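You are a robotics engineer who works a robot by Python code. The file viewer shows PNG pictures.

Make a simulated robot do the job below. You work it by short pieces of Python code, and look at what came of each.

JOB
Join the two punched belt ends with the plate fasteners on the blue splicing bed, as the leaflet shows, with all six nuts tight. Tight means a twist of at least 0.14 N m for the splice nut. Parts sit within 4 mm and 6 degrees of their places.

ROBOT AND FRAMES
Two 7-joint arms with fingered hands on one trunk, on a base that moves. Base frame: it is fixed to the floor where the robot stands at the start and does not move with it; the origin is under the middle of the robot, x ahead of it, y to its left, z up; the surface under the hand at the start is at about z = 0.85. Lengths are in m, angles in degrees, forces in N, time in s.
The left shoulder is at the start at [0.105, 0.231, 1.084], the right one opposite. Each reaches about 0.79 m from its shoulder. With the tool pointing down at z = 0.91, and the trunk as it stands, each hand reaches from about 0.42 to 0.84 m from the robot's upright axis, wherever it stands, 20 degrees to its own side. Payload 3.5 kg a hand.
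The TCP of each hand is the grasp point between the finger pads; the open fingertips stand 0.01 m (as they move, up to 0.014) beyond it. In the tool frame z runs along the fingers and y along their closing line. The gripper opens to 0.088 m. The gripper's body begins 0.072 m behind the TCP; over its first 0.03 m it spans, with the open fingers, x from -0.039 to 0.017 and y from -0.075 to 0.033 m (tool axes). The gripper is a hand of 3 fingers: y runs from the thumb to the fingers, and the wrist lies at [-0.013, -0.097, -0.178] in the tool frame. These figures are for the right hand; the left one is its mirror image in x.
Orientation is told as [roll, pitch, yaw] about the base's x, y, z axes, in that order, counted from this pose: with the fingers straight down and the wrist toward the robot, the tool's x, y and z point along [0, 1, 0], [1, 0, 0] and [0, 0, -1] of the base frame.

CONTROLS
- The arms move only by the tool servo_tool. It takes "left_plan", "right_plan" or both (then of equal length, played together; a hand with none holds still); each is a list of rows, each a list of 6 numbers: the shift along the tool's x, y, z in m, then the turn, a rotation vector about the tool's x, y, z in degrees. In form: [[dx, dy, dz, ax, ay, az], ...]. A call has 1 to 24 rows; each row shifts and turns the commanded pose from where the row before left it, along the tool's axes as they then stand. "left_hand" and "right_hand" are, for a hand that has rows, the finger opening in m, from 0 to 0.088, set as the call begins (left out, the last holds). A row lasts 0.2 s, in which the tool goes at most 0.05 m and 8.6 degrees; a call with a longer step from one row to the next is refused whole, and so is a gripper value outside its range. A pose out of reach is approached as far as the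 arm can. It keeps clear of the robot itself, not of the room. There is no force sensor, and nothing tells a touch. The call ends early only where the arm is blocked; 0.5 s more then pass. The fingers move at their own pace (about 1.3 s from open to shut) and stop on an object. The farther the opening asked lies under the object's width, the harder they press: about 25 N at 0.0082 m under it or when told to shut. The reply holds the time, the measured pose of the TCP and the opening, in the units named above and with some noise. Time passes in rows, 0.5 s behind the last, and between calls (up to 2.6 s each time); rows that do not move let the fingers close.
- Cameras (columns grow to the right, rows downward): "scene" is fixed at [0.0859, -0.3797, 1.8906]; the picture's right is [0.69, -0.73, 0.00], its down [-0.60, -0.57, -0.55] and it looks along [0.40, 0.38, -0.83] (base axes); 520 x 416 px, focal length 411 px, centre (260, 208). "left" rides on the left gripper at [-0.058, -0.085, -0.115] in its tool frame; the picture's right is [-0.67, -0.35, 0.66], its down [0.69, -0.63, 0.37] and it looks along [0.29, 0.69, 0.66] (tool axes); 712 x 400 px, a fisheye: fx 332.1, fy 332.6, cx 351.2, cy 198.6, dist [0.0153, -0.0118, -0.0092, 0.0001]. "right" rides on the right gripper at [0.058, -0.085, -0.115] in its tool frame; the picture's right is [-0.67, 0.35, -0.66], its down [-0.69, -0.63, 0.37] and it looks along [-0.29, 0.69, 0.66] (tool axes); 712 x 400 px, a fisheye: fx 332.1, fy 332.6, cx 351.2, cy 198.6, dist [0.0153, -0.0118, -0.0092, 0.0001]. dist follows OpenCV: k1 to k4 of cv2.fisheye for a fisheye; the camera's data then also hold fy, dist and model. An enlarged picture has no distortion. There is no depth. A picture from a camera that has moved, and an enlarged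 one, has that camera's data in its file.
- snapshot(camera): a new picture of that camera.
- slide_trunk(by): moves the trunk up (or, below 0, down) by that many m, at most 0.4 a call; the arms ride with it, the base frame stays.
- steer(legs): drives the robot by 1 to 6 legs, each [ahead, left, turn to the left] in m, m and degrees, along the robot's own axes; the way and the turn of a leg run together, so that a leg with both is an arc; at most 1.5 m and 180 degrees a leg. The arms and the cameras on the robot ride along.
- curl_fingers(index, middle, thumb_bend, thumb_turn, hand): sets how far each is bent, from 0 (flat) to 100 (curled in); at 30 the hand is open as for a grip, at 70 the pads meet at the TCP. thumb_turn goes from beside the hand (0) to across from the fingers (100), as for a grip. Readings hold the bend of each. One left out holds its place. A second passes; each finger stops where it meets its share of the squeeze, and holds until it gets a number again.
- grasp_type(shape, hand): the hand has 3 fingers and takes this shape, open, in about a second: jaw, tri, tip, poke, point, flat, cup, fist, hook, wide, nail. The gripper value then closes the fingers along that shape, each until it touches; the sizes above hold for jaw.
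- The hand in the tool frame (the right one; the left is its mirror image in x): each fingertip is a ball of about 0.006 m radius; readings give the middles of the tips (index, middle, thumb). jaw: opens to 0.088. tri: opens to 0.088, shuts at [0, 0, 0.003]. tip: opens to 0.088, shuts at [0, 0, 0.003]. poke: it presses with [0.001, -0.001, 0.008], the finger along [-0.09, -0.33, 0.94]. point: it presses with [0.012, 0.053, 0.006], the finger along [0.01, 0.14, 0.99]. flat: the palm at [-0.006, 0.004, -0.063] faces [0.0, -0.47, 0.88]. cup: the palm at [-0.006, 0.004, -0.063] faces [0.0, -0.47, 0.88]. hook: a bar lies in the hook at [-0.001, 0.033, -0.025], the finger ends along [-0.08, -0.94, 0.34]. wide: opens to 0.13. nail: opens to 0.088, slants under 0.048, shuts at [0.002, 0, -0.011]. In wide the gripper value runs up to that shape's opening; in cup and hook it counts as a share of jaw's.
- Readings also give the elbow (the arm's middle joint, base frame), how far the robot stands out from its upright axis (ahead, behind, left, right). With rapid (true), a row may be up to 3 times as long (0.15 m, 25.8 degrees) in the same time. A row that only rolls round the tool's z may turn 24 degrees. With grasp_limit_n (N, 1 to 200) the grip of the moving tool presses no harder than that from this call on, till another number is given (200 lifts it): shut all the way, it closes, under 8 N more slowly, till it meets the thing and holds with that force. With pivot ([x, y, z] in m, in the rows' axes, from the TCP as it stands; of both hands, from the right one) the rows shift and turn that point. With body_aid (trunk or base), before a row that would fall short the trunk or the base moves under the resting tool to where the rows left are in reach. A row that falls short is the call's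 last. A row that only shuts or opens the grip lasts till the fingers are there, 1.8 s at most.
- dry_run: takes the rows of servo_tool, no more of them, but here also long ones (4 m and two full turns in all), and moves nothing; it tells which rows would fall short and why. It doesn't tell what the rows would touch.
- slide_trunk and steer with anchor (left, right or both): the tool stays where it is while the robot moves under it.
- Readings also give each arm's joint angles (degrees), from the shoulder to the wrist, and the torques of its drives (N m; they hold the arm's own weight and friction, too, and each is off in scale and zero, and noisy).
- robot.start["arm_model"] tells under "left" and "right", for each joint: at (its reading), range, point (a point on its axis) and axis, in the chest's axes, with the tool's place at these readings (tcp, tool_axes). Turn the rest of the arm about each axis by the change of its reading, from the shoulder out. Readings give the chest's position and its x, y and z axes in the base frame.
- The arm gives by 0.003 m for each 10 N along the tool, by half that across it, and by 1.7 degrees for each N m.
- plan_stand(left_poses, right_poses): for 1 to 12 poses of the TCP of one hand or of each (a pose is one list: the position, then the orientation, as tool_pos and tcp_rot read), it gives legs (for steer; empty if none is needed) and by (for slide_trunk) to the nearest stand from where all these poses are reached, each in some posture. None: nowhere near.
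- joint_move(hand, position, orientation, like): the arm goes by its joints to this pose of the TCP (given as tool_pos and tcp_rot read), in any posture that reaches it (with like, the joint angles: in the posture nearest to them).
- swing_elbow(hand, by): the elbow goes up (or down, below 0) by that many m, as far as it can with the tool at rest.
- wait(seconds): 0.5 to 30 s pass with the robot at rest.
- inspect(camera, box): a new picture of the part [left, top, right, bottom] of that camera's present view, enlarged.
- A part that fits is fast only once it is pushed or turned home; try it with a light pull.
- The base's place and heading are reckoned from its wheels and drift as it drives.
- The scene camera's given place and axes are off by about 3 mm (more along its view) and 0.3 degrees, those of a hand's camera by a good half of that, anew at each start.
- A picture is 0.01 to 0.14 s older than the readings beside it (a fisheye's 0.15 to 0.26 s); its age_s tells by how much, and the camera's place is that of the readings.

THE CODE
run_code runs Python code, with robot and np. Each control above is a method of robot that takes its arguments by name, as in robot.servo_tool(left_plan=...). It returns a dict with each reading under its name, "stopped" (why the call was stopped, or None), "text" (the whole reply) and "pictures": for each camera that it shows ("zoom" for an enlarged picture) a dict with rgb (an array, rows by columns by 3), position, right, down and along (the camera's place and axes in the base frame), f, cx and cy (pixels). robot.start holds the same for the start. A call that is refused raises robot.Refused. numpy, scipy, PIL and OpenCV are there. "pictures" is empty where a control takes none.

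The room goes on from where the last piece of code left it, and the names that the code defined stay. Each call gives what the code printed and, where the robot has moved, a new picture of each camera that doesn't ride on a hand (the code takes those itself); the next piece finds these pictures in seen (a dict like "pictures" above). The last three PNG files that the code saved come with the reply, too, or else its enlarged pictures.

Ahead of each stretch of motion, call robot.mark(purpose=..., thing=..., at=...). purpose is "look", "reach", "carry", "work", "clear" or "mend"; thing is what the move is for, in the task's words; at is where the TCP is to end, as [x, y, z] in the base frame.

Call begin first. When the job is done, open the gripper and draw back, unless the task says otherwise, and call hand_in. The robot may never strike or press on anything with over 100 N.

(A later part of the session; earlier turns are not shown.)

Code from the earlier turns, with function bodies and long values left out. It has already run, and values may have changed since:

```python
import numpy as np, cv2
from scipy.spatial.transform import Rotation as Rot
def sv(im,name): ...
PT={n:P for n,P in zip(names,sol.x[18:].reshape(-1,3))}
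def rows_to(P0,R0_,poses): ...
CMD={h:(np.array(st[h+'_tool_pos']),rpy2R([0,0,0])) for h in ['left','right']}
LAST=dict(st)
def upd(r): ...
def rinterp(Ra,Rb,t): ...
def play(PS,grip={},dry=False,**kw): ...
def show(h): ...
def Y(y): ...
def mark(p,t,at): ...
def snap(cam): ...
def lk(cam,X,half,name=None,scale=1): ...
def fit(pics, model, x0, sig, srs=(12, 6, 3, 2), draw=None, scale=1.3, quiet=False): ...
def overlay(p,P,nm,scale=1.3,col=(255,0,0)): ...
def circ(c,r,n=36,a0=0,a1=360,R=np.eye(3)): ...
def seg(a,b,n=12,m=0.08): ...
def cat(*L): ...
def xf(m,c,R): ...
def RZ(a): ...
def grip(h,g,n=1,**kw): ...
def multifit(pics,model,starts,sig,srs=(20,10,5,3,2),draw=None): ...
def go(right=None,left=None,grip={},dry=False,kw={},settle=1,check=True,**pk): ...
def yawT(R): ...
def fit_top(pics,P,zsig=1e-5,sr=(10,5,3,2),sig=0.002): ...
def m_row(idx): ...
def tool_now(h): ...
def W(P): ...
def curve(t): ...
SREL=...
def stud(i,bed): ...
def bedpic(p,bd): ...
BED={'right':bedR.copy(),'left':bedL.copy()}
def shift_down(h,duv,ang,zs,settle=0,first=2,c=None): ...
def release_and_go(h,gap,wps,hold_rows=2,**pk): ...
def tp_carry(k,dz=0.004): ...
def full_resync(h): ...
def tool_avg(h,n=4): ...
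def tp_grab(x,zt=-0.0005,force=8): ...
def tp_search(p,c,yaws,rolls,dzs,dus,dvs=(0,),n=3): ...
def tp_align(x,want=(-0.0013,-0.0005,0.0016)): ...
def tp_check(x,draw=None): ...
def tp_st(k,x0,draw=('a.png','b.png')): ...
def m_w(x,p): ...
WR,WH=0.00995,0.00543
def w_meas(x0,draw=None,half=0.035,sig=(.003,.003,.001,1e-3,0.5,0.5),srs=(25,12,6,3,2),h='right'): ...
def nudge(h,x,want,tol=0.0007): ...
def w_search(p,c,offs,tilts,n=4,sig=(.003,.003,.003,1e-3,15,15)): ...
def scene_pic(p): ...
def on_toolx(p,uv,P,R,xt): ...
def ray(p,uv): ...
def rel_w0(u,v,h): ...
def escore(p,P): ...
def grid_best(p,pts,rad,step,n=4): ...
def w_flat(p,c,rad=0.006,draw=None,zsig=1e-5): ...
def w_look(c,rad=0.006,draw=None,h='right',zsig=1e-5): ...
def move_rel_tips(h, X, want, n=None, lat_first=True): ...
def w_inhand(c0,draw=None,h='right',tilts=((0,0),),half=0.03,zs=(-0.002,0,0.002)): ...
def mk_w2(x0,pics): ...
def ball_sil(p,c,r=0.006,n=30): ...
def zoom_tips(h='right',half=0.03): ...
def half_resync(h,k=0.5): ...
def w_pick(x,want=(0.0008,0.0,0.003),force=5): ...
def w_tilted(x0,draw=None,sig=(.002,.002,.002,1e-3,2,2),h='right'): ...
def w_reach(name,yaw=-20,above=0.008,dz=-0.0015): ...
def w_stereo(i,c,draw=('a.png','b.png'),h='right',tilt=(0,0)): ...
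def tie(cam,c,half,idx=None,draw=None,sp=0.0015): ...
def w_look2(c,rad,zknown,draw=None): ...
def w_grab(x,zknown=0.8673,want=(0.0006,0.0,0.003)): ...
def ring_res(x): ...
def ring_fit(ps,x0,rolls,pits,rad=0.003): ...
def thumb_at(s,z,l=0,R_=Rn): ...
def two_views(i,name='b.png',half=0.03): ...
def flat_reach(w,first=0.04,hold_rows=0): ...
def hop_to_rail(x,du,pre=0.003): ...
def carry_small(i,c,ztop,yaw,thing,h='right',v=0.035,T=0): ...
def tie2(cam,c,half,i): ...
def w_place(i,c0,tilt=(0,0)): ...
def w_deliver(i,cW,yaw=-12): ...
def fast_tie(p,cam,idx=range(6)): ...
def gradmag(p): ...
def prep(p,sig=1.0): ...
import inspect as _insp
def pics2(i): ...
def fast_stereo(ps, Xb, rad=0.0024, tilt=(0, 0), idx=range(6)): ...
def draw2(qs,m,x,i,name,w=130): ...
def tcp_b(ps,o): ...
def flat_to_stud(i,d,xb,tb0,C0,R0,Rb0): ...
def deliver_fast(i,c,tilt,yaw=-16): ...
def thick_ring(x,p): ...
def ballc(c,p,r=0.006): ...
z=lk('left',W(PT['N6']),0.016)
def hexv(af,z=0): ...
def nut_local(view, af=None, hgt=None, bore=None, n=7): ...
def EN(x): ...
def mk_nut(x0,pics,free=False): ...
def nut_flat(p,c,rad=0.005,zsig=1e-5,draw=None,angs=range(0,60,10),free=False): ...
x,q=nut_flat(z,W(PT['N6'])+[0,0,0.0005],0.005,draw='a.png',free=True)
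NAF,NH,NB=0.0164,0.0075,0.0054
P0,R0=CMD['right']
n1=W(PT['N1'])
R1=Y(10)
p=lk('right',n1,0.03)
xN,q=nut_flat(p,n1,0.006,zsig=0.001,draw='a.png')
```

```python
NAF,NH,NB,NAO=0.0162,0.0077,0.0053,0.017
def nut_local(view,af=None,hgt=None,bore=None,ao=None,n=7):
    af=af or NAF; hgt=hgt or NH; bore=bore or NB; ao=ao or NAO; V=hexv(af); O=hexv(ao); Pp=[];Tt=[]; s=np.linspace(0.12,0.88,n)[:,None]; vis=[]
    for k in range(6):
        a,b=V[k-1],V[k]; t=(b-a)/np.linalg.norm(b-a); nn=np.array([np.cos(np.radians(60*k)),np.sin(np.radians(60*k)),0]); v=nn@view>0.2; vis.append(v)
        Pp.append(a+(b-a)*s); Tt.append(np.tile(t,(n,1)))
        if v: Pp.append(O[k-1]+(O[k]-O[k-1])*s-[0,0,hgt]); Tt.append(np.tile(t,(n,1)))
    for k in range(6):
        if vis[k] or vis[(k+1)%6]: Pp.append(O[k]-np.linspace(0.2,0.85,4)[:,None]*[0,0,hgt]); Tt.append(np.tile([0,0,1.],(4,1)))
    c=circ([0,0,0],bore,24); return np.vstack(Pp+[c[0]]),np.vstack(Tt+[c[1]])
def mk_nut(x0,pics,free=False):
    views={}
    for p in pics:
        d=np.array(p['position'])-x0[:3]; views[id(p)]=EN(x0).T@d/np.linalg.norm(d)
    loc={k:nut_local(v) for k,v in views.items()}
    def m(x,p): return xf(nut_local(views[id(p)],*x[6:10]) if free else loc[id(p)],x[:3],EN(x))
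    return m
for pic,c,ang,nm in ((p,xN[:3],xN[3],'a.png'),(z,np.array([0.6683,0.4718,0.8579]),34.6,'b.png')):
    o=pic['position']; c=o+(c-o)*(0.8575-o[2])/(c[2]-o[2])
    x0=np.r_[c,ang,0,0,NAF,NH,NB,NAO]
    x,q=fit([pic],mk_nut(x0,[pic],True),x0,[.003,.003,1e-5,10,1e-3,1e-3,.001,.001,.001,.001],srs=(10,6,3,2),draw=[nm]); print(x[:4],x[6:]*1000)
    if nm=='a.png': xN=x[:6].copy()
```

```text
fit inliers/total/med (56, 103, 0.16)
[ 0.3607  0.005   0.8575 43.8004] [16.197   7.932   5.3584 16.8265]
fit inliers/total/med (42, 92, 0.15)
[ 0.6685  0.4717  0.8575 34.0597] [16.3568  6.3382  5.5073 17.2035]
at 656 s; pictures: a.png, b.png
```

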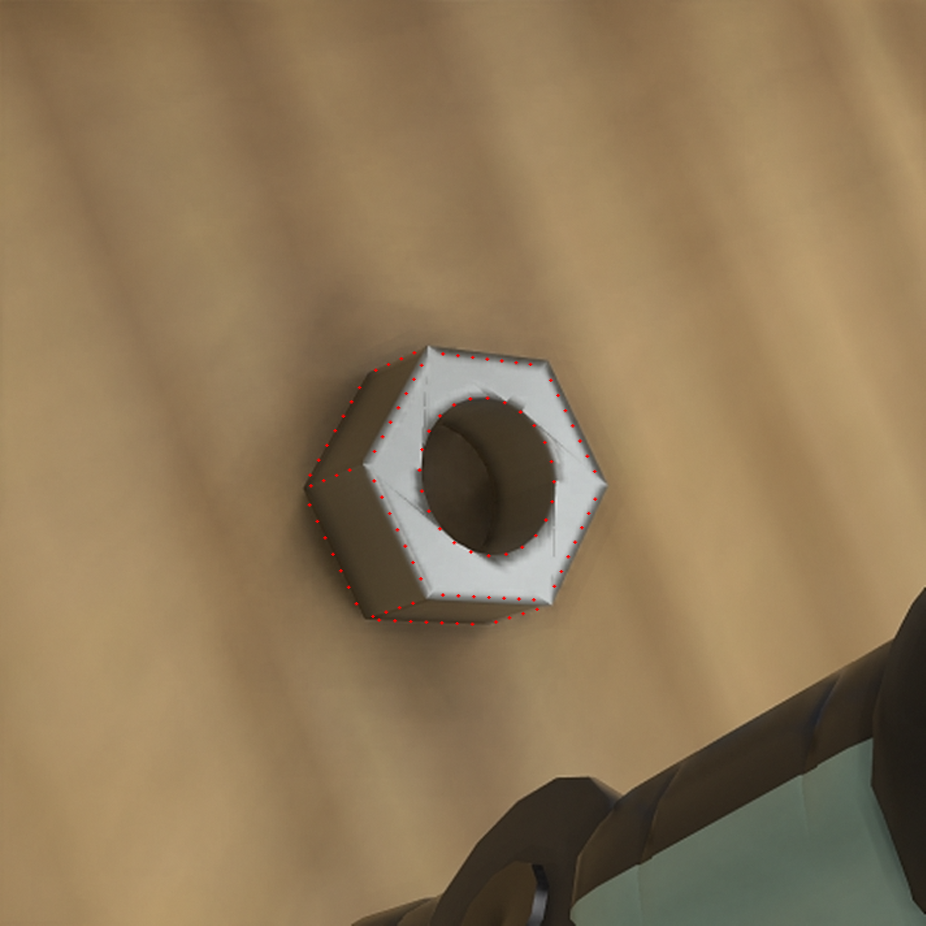

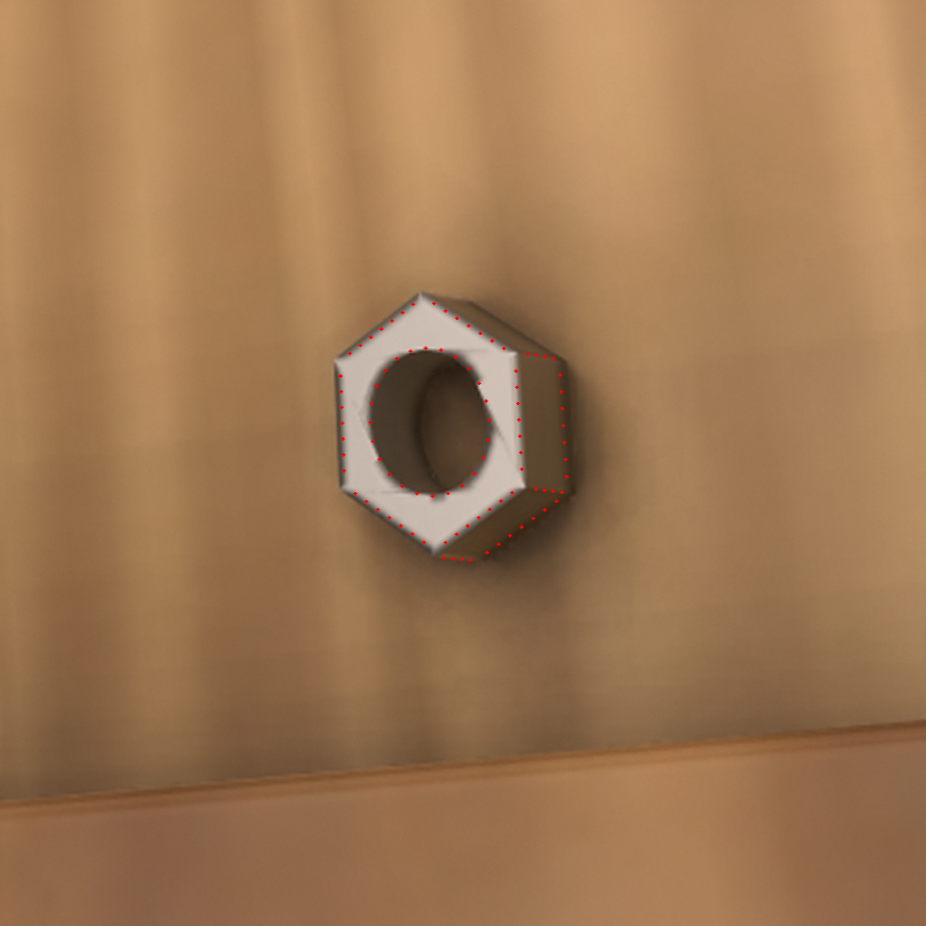

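```python
NAF,NH,NB,NAO=0.0162,0.0077,0.00535,0.0169
def nut_look(h,c,ang,z=None,zsig=0.001,draw=None,rad=0.003):
    p=lk(h,c,0.03); x0=np.r_[c[:3],ang,0,0]; m=mk_nut(x0,[p])
    x,q=multifit([p],m,[x0+np.r_[d,0,0,0] for d in grid_best(p,m(x0,p)[0],rad,0.0003,n=2)],[.003,.003,zsig,5,1e-3,1e-3],srs=(10,5,2),draw=[draw])
    zs=x[2]
    if z is not None: o=p['position']; x[:3]=o+(x[:3]-o)*(z-o[2])/(x[2]-o[2])
    P,R=tool_now(h); c=R.T@(x[:3]-P); print('nut',x[:4],'size z',round(zs,4),'in tool',(c*1000).round(1)); return x,c
half_resync('right'); P0,R0=CMD['right']; R1=Y(xN[3]-60); Pg=np.r_[xN[:2],0.868]
go(right=[(np.r_[Pg[:2],0.878],R1),(Pg,R1)],grip={'right':0.028},v=0.02,v0=0.008,v1=0.004,acc=0.008,blend=0.008,settle=0)
print(LAST['right_fingertips'],LAST['right_bend'])
xN,c=nut_look('right',xN,xN[3],0.8575,draw='a.png')
```

```text
right hand would fall short: row 4 (row 4: joint 4 at its end (1 is at the shoulder); short by 0.006 m and 6.0 degrees; another posture of the arm reaches the last pose; with body_aid the robot looks for a place from which the rows are in reach)
right fingertips at the last pose, as now bent (base frame): [[0.406, -0.007, 0.865], [0.355, -0.001, 0.909], [0.313, 0.02, 0.868]]
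Traceback (most recent call last):
  File "code213", line 9, in <module>
    go(right=[(np.r_[Pg[:2],0.878],R1),(Pg,R1)],grip={'right':0.028},v=0.02,v0=0.008,v1=0.004,acc=0.008,blend=0.008,settle=0)
    ~~^^^^^^^^^^^^^^^^^^^^^^^^^^^^^^^^^^^^^^^^^^^^^^^^^^^^^^^^^^^^^^^^^^^^^^^^^^^^^^^^^^^^^^^^^^^^^^^^^^^^^^^^^^^^^^^^^^^^^^^
  File "code34", line 8, in go
    if 'short' in t: print(t); raise RuntimeError('dry run: not in reach, nothing moved')
                               ^^^^^^^^^^^^^^^^^^^^^^^^^^^^^^^^^^^^^^^^^^^^^^^^^^^^^^^^^^
RuntimeError: dry run: not in reach, nothing moved
at 658 s; pictures: scene
```

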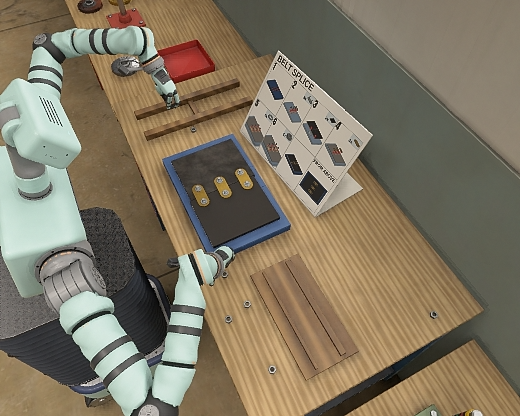

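```python
P0,R0=CMD['right']; R1=Y(xN[3]); Pg=np.r_[xN[:2],0.868]
go(right=[(np.r_[Pg[:2],0.878],R1),(Pg,R1)],grip={'right':0.028},v=0.02,v0=0.008,v1=0.004,acc=0.008,blend=0.008,settle=0)
print(LAST['right_fingertips'],LAST['right_bend'])
xN,c=nut_look('right',xN,xN[3],0.8575,draw='a.png')
```

```text
right t 661.8 [0.3626, 0.0077, 0.8691] [0.2, 0.0, 43.8] gap 0.0274 err [0.3 2.9 0.8] [0.05 0.17 0.1 ]
[[-0.0001, 0.0172, 0.0035], [-0.008, -0.0027, -0.0398], [-0.0003, -0.0195, 0.0021]] [59.0, 93.0, 58.0, 100.0]
Traceback (most recent call last):
  File "code213", line 3, in nut_look
    p=lk(h,c,0.03); x0=np.r_[c[:3],ang,0,0]; m=mk_nut(x0,[p])
  File "code15", line 71, in lk
    z=look(cam,X,half,snap(cam),name,scale); q=cpic(cam,z); q['raw']={k:v for k,v in z.items() if k!='rgb'}; q['cam']=cam; return q
  File "code7", line 4, in look
    X=np.asarray(X,float); uv=proj(p,X); d=np.linalg.norm(X-p['position'])
                              ~~~~^^^^^
  File "code5", line 19, in proj
    X=np.asarray(X,float); c=(X-np.array(p['position']))@camR(p)
                              ~^~~~~~~~~~~~~~~~~~~~~~~~
ValueError: operands could not be broadcast together with shapes (6,) (3,)
at 662 s; pictures: scene
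```

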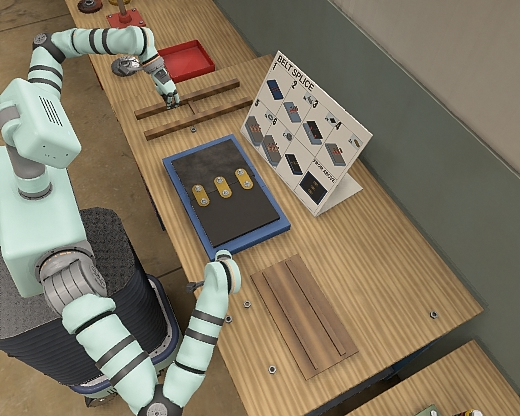

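```python
xN,c=nut_look('right',xN[:3],xN[3],0.8575,draw='a.png',rad=0.005); print(CMD['right'][0])
```

```text
fit inliers/total/med (34, 92, 0.13)
nut [ 0.3613  0.0062  0.8575 43.4791] size z 0.8582 in tool [-1.8 -0.5 11.2]
[0.3607 0.005  0.868 ]
at 665 s; pictures: a.png
```

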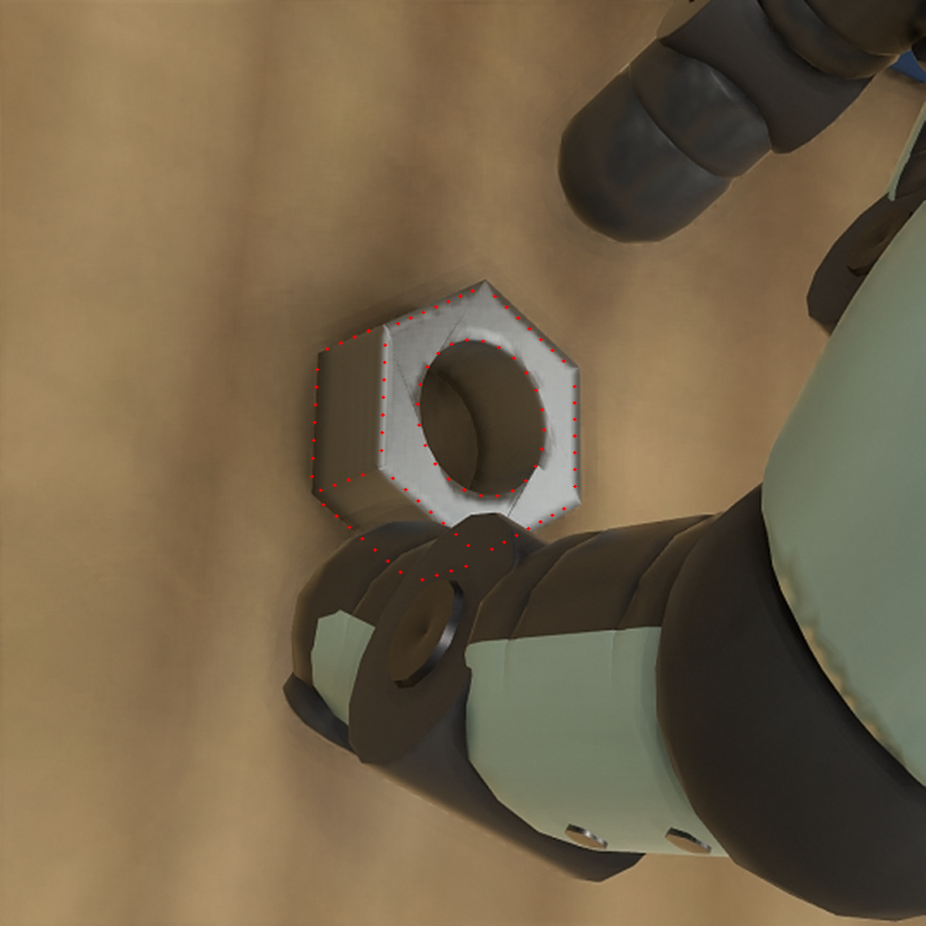

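```python
TT=np.array([-0.0002,-0.001,0.003])   # middle of the two fingertip balls in shape tip
P0,R0=CMD['right']; d=R0@(c-TT-np.array([0,0,-0.0023]))
print(d*1000)
play({'right':[(P0+d*[1,1,a],R0) for a in (0.35,0.7,1.0)]}); show('right'); print(LAST['right_fingertips'])
Z=[lk('right',xN[:3],0.025)]
grip('right',0.0,n=1,grasp_limit_n=5); Z.append(lk('right',xN[:3],0.025)); print(LAST['right_joint torques'])
if 0.013<LAST['right_finger_gap']<0.022:
    P0,R0=CMD['right']; mark('carry','splice nut',P0+[0,0,0.016]); play({'right':[(P0+[0,0,z_],R0) for z_ in (0.004,0.010,0.016)]}); show('right'); print(LAST['right_fingertips'])
    Z.append(lk('right',xN[:3]+[0,0,0.015],0.025))
sv(np.hstack([cv2.resize(z_['rgb'],(500,500)) for z_ in Z]),'a.png')
```

```text
[  1.4516  -0.8578 -10.5252]
right t 667.7 [0.3634, 0.0054, 0.8597] [0.0, 0.0, 43.8] gap 0.0282 err [0.6 2.7 3. ] [ 0.02  0.14 -0.09]
[[-0.0004, 0.0199, 0.0025], [-0.0083, -0.003, -0.0391], [-0.0002, -0.0202, 0.0028]]
right t 668.5 [0.3631, 0.0064, 0.8617] [0.0, -0.1, 43.8] gap 0.0165 err [0.7 3.4 3.4] [ 0.08  0.09 -0.08]
[60.0, 93.0, 63.0, 100.0] [[0.0004, 0.0161, 0.004], [-0.008, -0.003, -0.0395], [-0.0004, -0.0143, 0.0032]]
[4.06, 8.88, 3.65, 0.79, -0.15, -0.4, -0.04]
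right t 669.6 [0.3615, 0.0044, 0.8741] [0.0, 0.1, 43.8] gap 0.0107 err [-1.4  1.   1.2] [0.02 0.19 0.02]
[[-0.0005, 0.0133, 0.0036], [-0.007, -0.0027, -0.044], [-0.0003, -0.0117, 0.0031]]
at 670 s; pictures: scene, a.png
```

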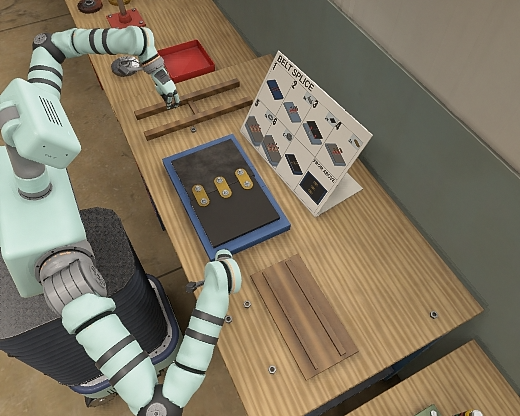

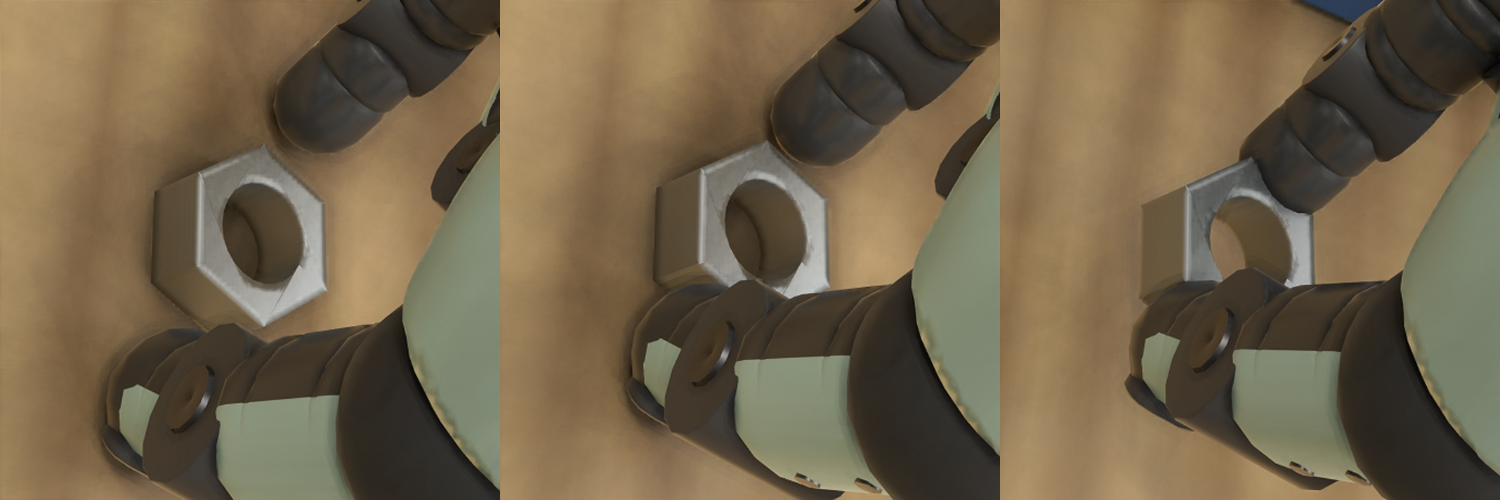

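```python
def nut_inhand(h,c0,ang=0,draw=None,zs=(-0.002,0,0.002),tilts=((0,0),),rad=0.003,tsig=4):
    P,R=tool_now(h); p=lk(h,P+R@c0,0.03); y=yawT(R)[0]; best=None
    for dz in zs:
      for tl in tilts:
        x0=np.r_[P+R@(c0+[0,0,dz]),y+ang,tl]; m=mk_nut(x0,[p]); d=grid_best(p,m(x0,p)[0],rad,0.0004,n=1)[0]
        x,q=fit([p],m,x0+np.r_[d,0,0,0],[.002,.002,.0015,4,tsig,tsig],srs=(10,5,2),quiet=True)
        if best is None or q[0]>best[1][0]: best=(x,q,m)
    x,q,m=best
    if draw: overlay(p,m(x,p)[0],draw)
    c=R.T@(x[:3]-P); nz=R.T@EN(x)[:,2]; print('nut in tool',(c*1000).round(1),'ang',round(x[3]-y,1),'axis lean (deg, tool x,y)',np.degrees(nz[:2]).round(1),q); return x,c
x,c=nut_inhand('right',np.array([0,0,0.004]),draw='a.png')
r=upd(robot.dry_run(right_plan=[[0]*6])) if False else None
print(tool_now('right')[0]); sv(snap('right')['rgb'],'b.png')
```

```text
nut in tool [ 0.5 -0.   2.2] ang 0.6 axis lean (deg, tool x,y) [ 0.5 -1. ] (27, 92, 0.09)
[0.3607 0.0052 0.8746]
at 673 s; pictures: a.png, b.png
```

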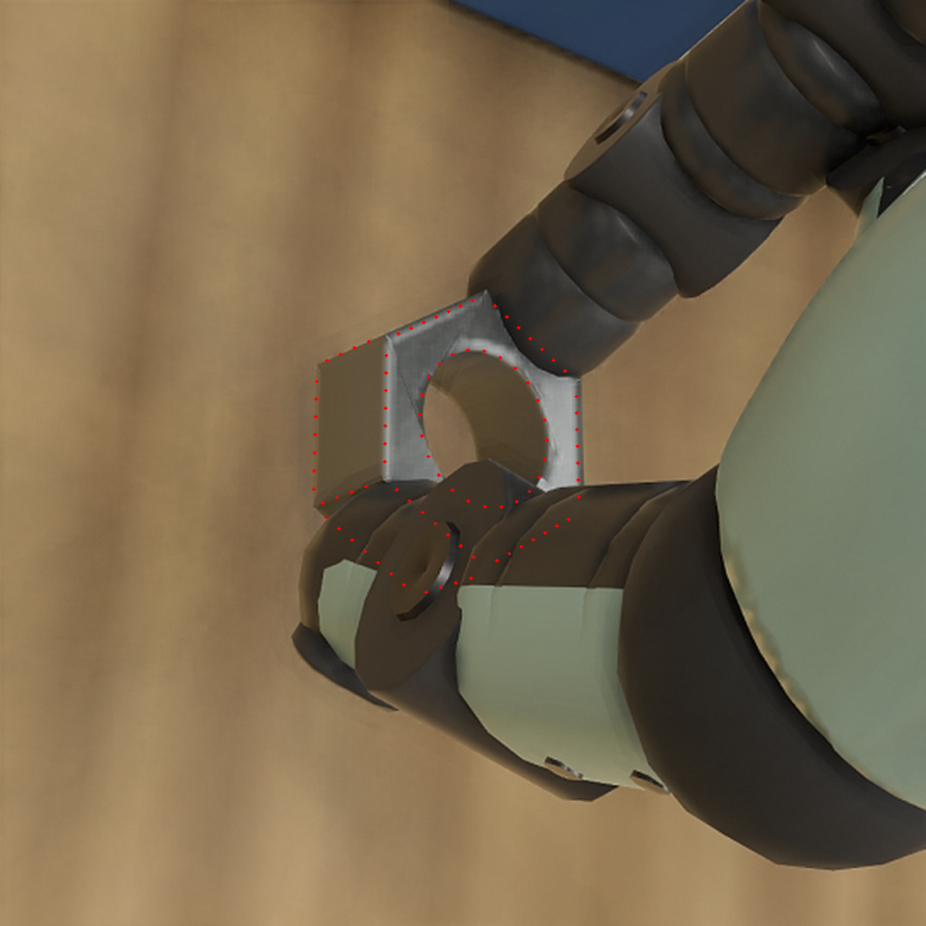

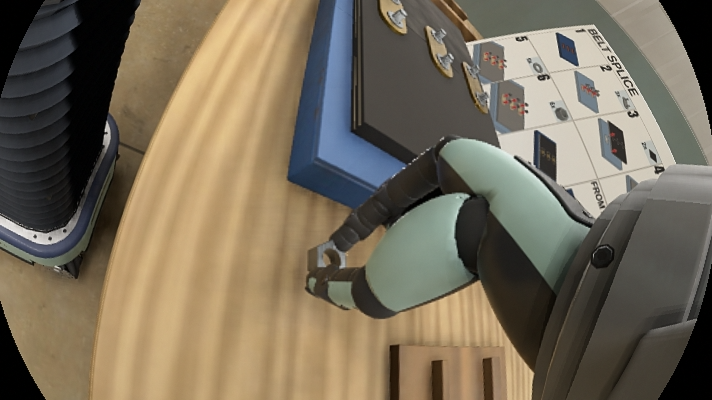

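```python
def nut_carry(h,i,c,yaw,above=0.0045,v=0.04):
    half_resync(h); P0,R0=CMD[h]; R1=Y(yaw); S=stud(i,BED[h]); Pt=S+[0,0,0.008+above]-R1@c; mark('carry','splice nut',Pt)
    zt=Pt[2]+0.018
    go(**{h:[(np.r_[P0[:2],zt],rinterp(R0,R1,0.15)),(np.r_[Pt[:2],zt],rinterp(R0,R1,0.97)),(Pt,R1)]},v=v,v0=0.01,v1=0.004,acc=0.011,blend=0.025,settle=0)
def m_tops(tops):
    # stud tops that are still to be seen
    return m_row(tops)
def pics_n(i,h='right'):
    o='left' if h=='right' else 'right'
    return [lk(h,BED[h][:3]+RZ(-20)@(SREL[i]*[0.45,0.4,1]),0.085), lk(o,BED[o][:3]+RZ(-20)@(SREL[i]*[0.5,0.5,1]),0.08)],(h,o)
def tie_n(p,cam,idx,rad=0.004):
    bed=BED[cam].copy(); bed[3]=-20.0; m=m_row(list(idx)); pts=m(bed,p)[0]; best=None
    for d in grid_best(p,pts[::2],rad,0.0004,n=2):
        x,q=fit([p],m,bed+np.r_[d,0],[.003,.003,.0007,0.05],srs=(4,2),quiet=True)
        if best is None or q[0]>best[1][0]: best=(x,q)
    return best
def nut_stereo(i,c,h='right',ang=0,name='a.png',X=None,rad=0.0024):
    ps,cams=pics_n(i,h); idx=[k for k in range(6) if k!=i]
    ties=[tie_n(p,cam,idx) for p,cam in zip(ps,cams)]; qs=[bedpic(p,t[0]) for p,t in zip(ps,ties)]
    P,R=tool_now(h); X0=RZ(20)@(P+R@c-ties[0][0][:3]) if X is None else X
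    x0=np.r_[X0,yawT(R)[0]+20+ang,0,0]; m=mk_nut(x0,qs)
    g=np.arange(-rad,rad+1e-9,0.0004); D=np.array([[a,b,z] for a in g for b in g for z in g])
    s=sum(escore(p,m(x0,p)[0][None]+D[:,None]) for p in qs); st_=[]
    for k in np.argsort(-s):
        if all(np.linalg.norm(D[k]-o)>0.001 for o in st_): st_.append(D[k])
        if len(st_)==3: break
    x,q=max((fit(qs,m,x0+np.r_[d,0,0,0],[.002,.002,.002,4,3,3],srs=(5,3,2),quiet=True) for d in st_),key=lambda t:t[1][0])
    e=x[:3]-SREL[i]; print('ties',[(t[0].round(4),t[1][0]) for t in ties]); print('nut top - stud top',(e*1000).round(1),'ang',round(x[3]-x0[3]+ang,1),'tilt',x[4:].round(1),q,'hand alone',((x0[:3]-SREL[i])*1000).round(1))
    if name: draw2(qs,m,x,i,name)
    return x,e,q,ties
nut_carry('right',1,c,10)
x,e,q,ties=nut_stereo(1,c); two_views(1,'b.png',0.025)
```

```text
right t 677.5 [0.5586, 0.2219, 0.9208] [0.1, 0.1, 10.1] gap 0.0129 err [ 3.2  0.4 -0.9] [0.08 0.1  0.16]
ties [(array([  0.5463,   0.2006,   0.8785, -20.1472]), 42), (array([  0.5483,   0.1995,   0.8812, -20.3064]), 65)]
nut top - stud top [ 4.   1.3 10.5] ang -2.1 tilt [-2.4  1.2] (78, 184, 0.46) hand alone [ 2.7  1.1 11.6]
at 679 s; pictures: scene, a.png, b.png
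```

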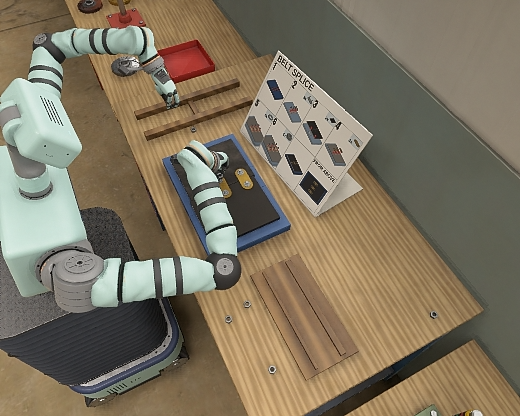

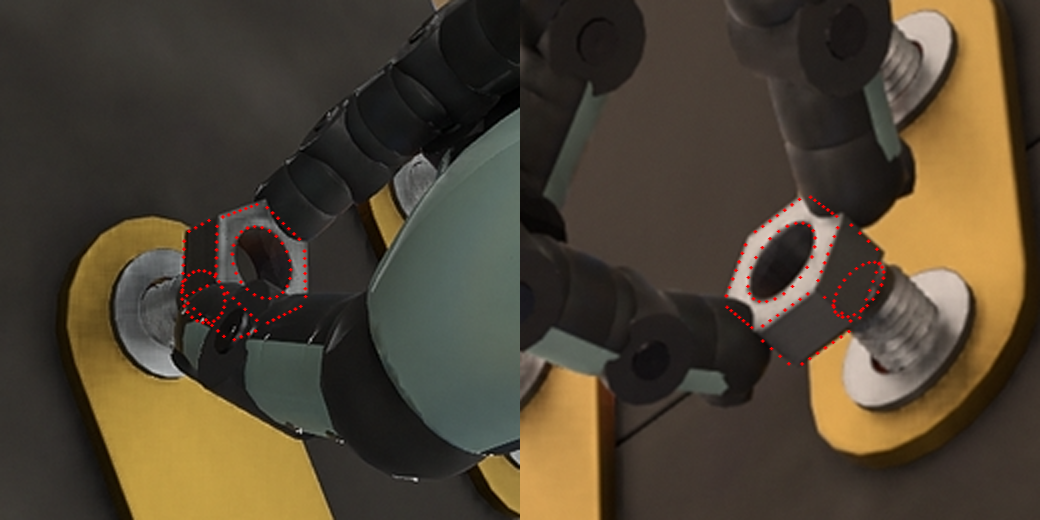

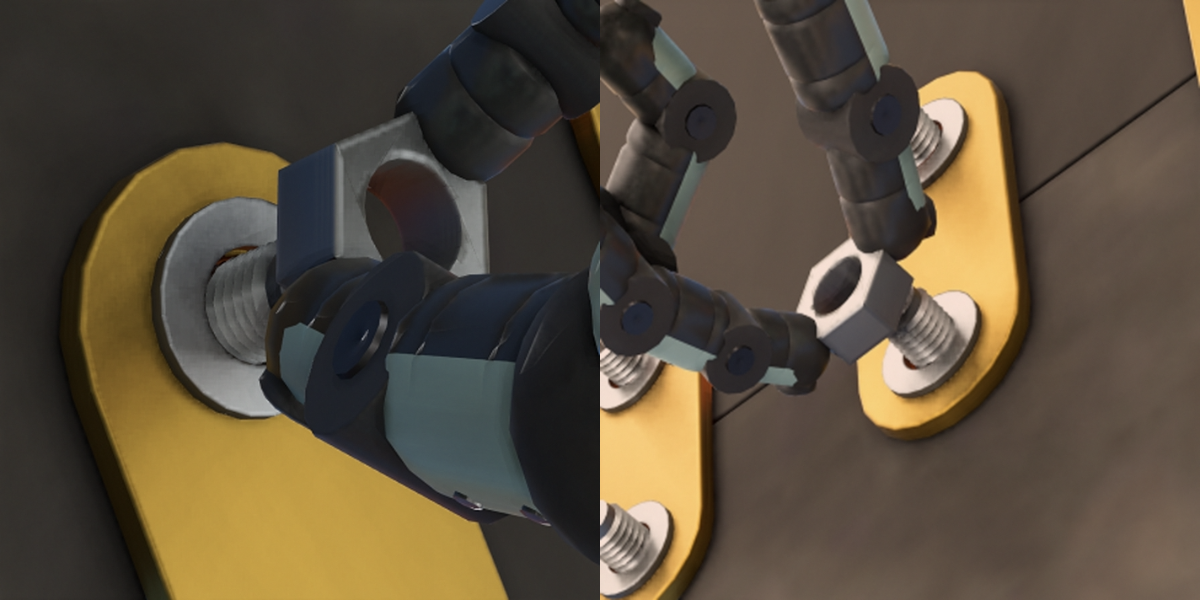

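```python
ps,cams=pics_n(1); 
ims=[]
for p_,t in zip(ps,ties):
    pts=np.vstack([m_row(range(6))(t[0],p_)[0]]+[xf(circ(SREL[k]-[0,0,0.011],WR,40),t[0][:3],RZ(t[0][3]))[0] for k in range(6)])
    overlay(p_,pts,'a.png' if p_ is ps[0] else 'b.png',1.5)
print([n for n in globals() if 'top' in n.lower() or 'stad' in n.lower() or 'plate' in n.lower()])
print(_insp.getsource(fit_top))
```

```text
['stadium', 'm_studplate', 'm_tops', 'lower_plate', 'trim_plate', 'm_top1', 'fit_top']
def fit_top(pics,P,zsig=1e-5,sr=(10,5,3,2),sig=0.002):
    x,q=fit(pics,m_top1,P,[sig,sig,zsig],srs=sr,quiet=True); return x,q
at 681 s; pictures: a.png, b.png
```

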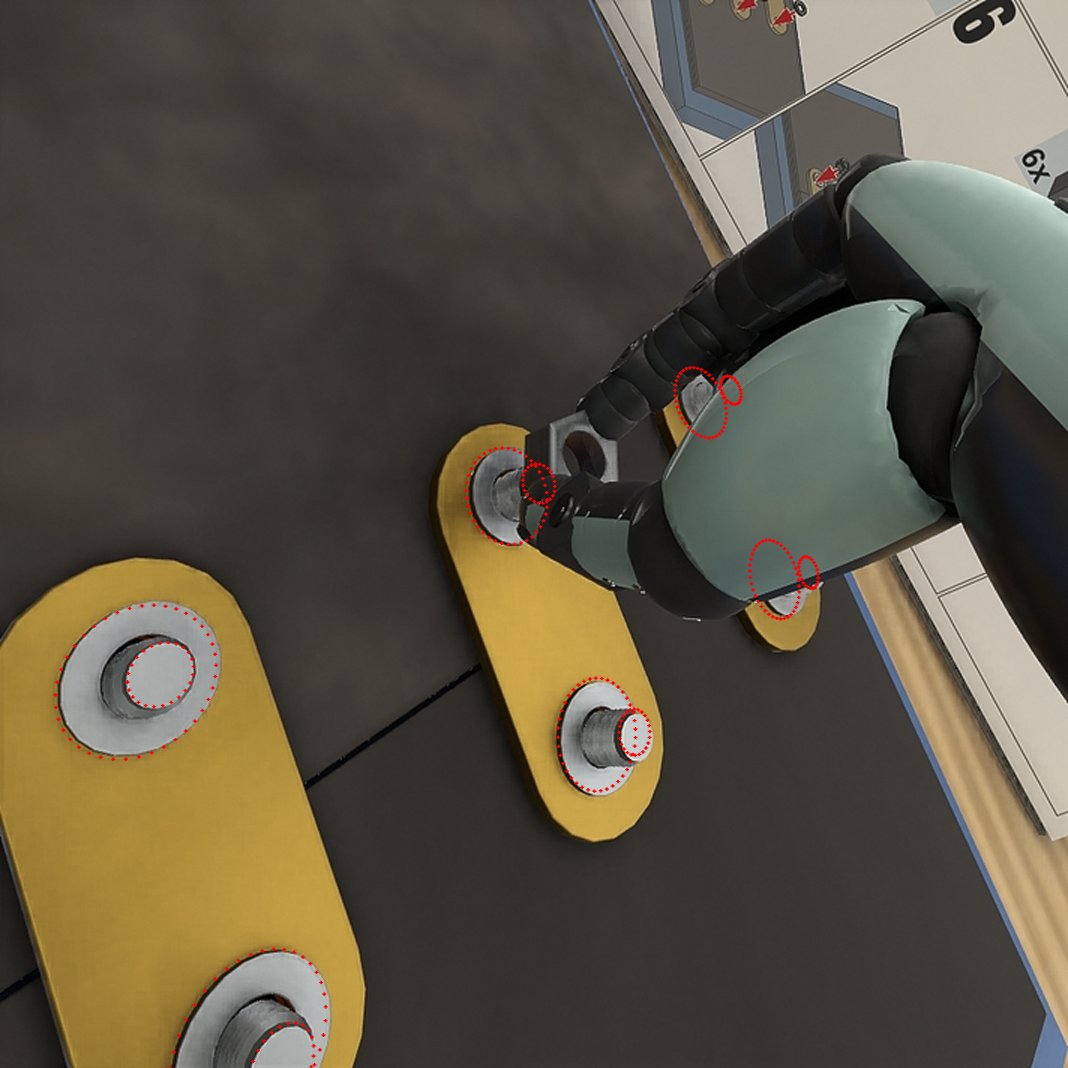

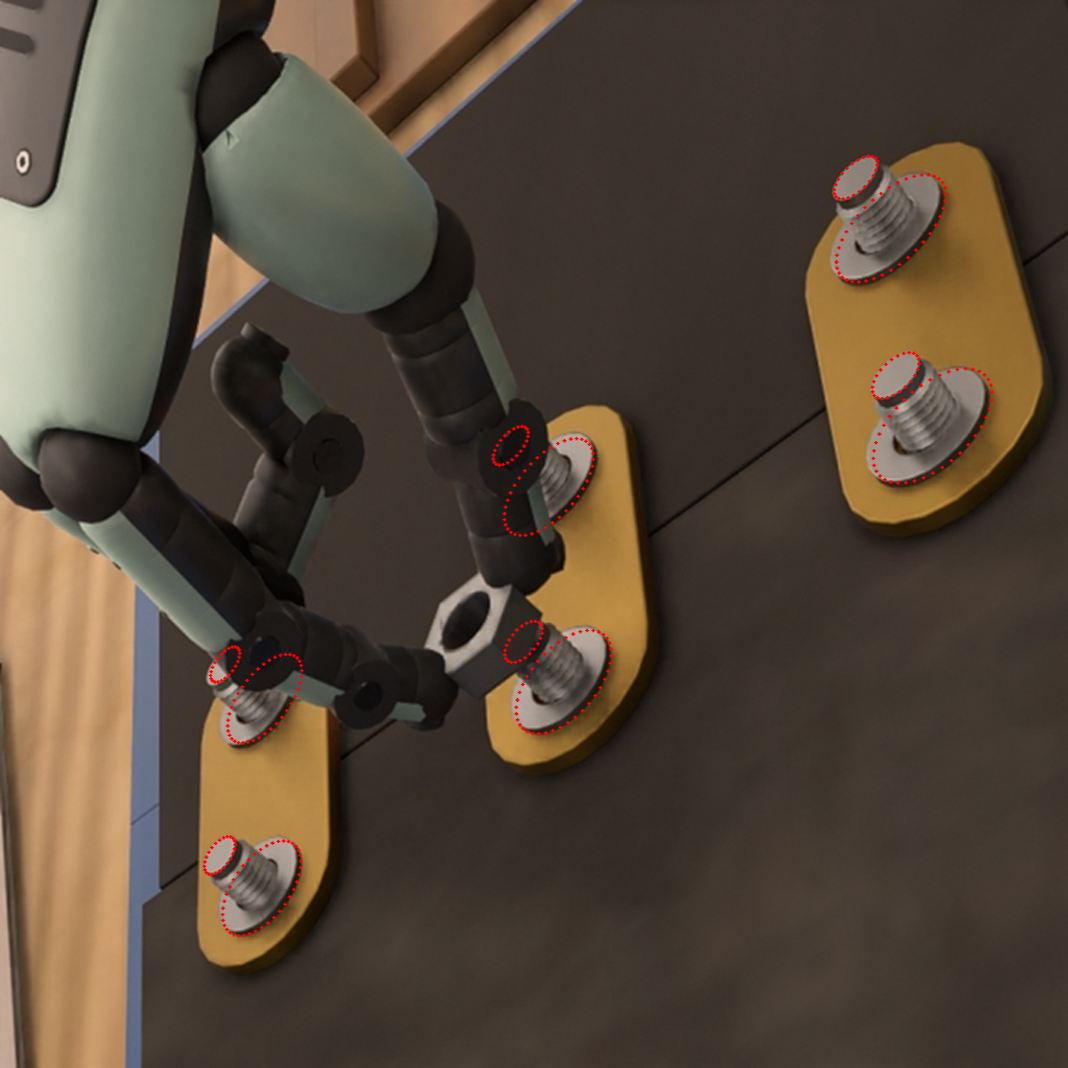

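```python
shift_down('right',[-0.0038,-0.0013],0,[0.0003,0.0008],first=2)
P,R=tool_now('right')
x,e,q,ties=nut_stereo(1,c); two_views(1,'b.png',0.025); print(LAST['right_joint torques'])
```

```text
right t 684.3 [0.555, 0.2238, 0.9185] [0.1, 0.2, 9.9] gap 0.0128 err [ 3.   1.3 -0.5] [ 0.2   0.11 -0.26]
ties [(array([  0.5458,   0.2011,   0.8798, -20.2635]), 44), (array([  0.5484,   0.1994,   0.8811, -20.3031]), 63)]
nut top - stud top [ 0.5 -0.   9.1] ang -1.1 tilt [-2.2  0.8] (77, 184, 0.39) hand alone [-0.6 -0.2  9.8]
[13.27, 3.68, 5.57, 0.9, -0.21, 0.04, 0.01]
at 686 s; pictures: scene, a.png, b.png
```

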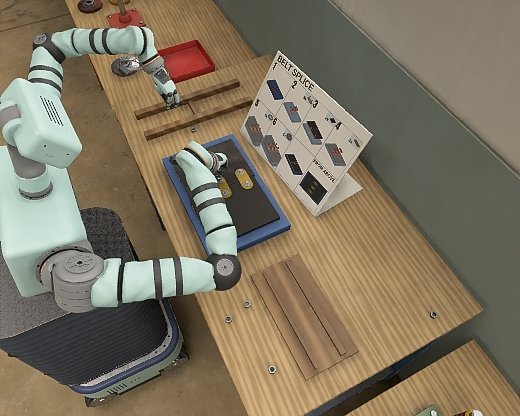

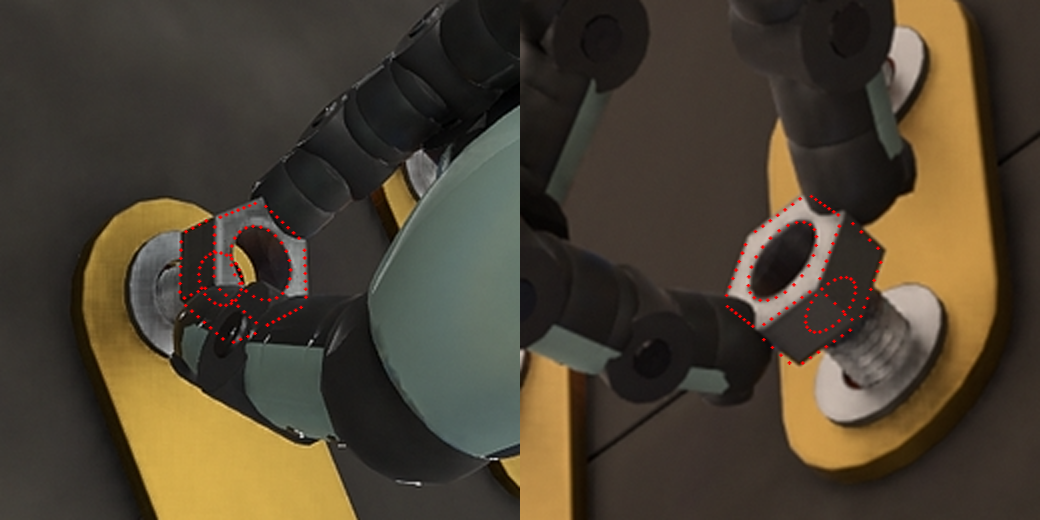

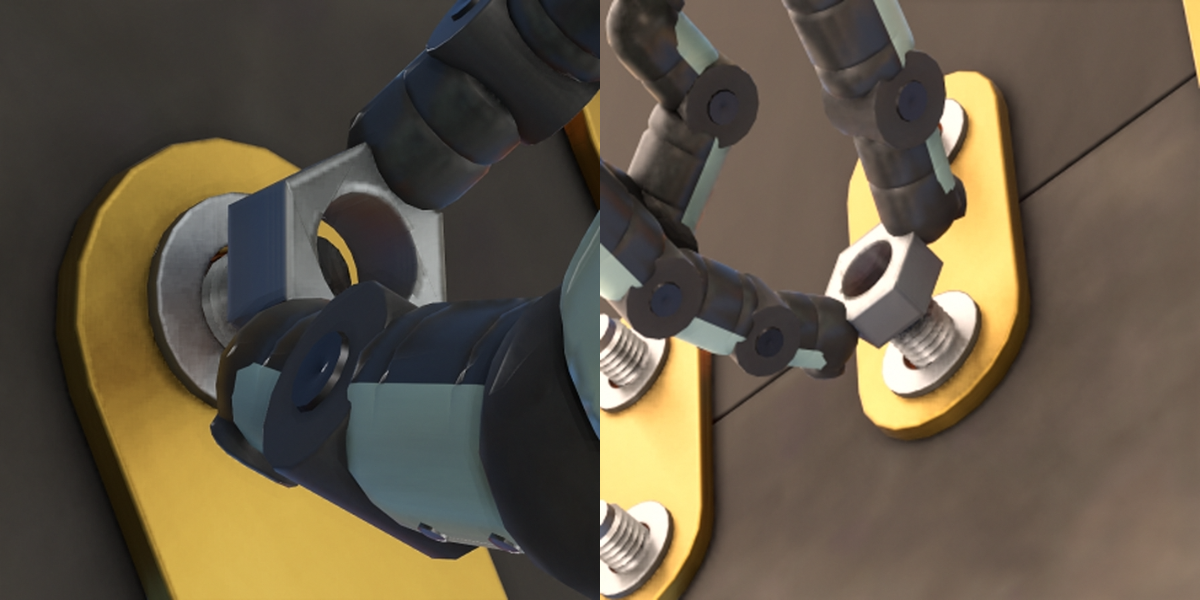

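```python
mark('work','splice nut',CMD['right'][0]-[0,0,0.0045])
shift_down('right',[-0.0002,0.0],0,[0.0015,0.003,0.0045],first=1)
print(LAST['right_joint torques'],LAST['right_fingertips'])
x,e,q,ties=nut_stereo(1,c,rad=0.003); two_views(1,'b.png',0.025); x2,c2=nut_inhand('right',c)
```

```text
right t 687.6 [0.5538, 0.2247, 0.9157] [0.1, 0.2, 9.9] gap 0.0098 err [ 2.6  1.  -0.9] [ 0.16  0.22 -0.32]
[12.88, 3.6, 5.38, 1.37, 0.01, 0.09, 0.05] [[-0.0002, 0.0131, 0.004], [-0.0072, -0.0021, -0.0482], [0.0, -0.0126, 0.0034]]
ties [(array([  0.5456,   0.2008,   0.8792, -20.2933]), 47), (array([  0.5485,   0.1995,   0.8811, -20.3041]), 66)]
nut top - stud top [-0.5 -0.5  4.6] ang -0.1 tilt [-3.  -1.4] (77, 184, 0.43) hand alone [-1.1 -0.1  5.5]
nut in tool [ 0.6 -0.5  1.2] ang -2.6 axis lean (deg, tool x,y) [5.4 3.7] (29, 92, 0.32)
at 690 s; pictures: scene, a.png, b.png
```

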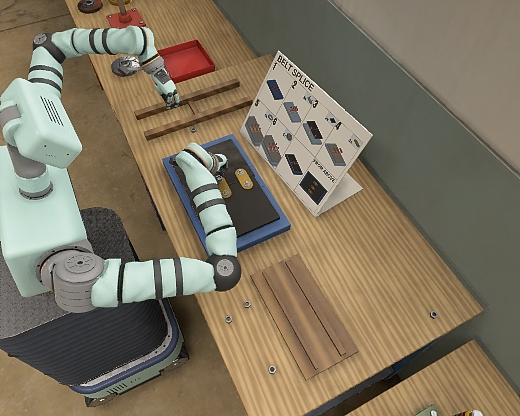

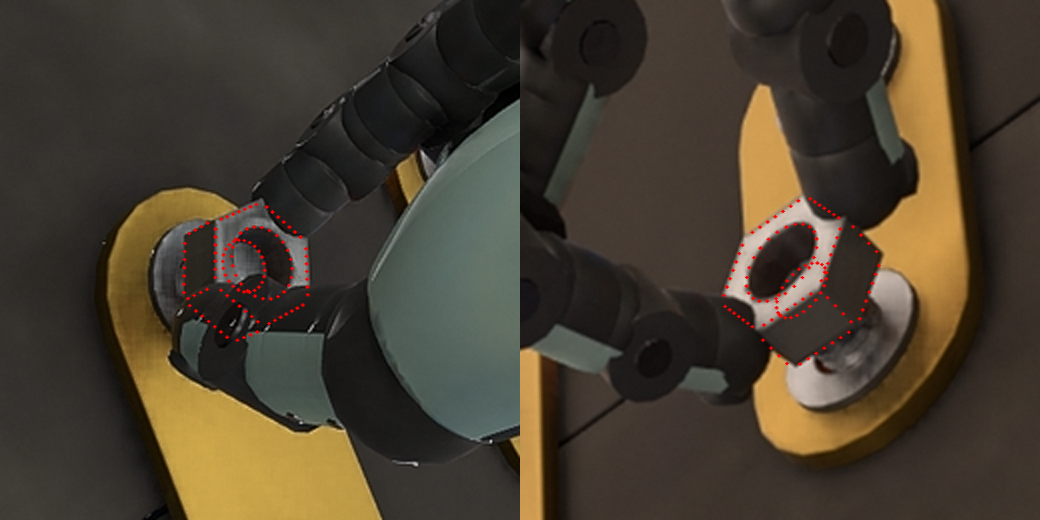

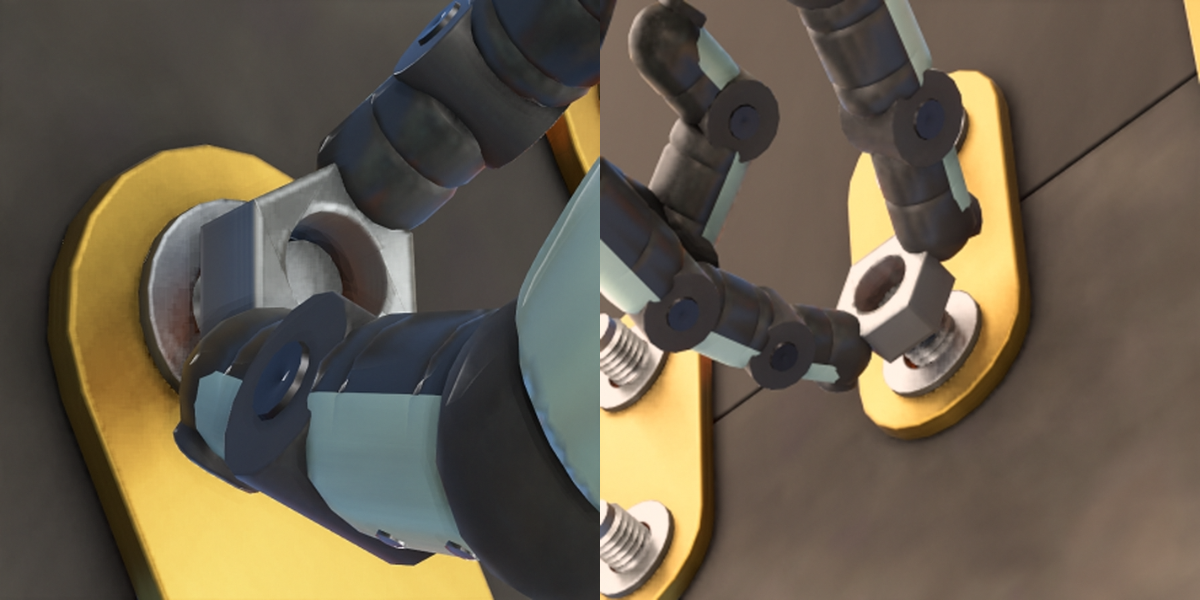

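```python
shift_down('right',[0.0004,0.0002],0,[0.0012,0.0025],first=1)
print(LAST['right_joint torques'],LAST['right_fingertips'])
x,e,q,ties=nut_stereo(1,c,rad=0.003); two_views(1,'b.png',0.025); x2,c2=nut_inhand('right',c)
```

```text
right t 692.9 [0.5539, 0.2232, 0.914] [0.1, 0.1, 9.9] gap 0.0097 err [2.8 0.6 0.2] [ 0.13  0.11 -0.21]
[11.67, 2.52, 4.4, 0.8, 0.19, 0.12, 0.0] [[0.0003, 0.0139, 0.0035], [-0.0072, -0.0021, -0.0482], [0.0, -0.0126, 0.0034]]
ties [(array([  0.5463,   0.2005,   0.8792, -20.1438]), 40), (array([  0.5484,   0.199 ,   0.8808, -20.3029]), 67)]
nut top - stud top [-0.1 -0.6  3.7] ang -0.1 tilt [-0.8 -1.8] (74, 184, 0.38) hand alone [-1.2 -0.   4.1]
nut in tool [ 0.6 -0.6  0.2] ang -2.1 axis lean (deg, tool x,y) [2.6 2.3] (23, 92, 0.19)
at 696 s; pictures: scene, a.png, b.png
```

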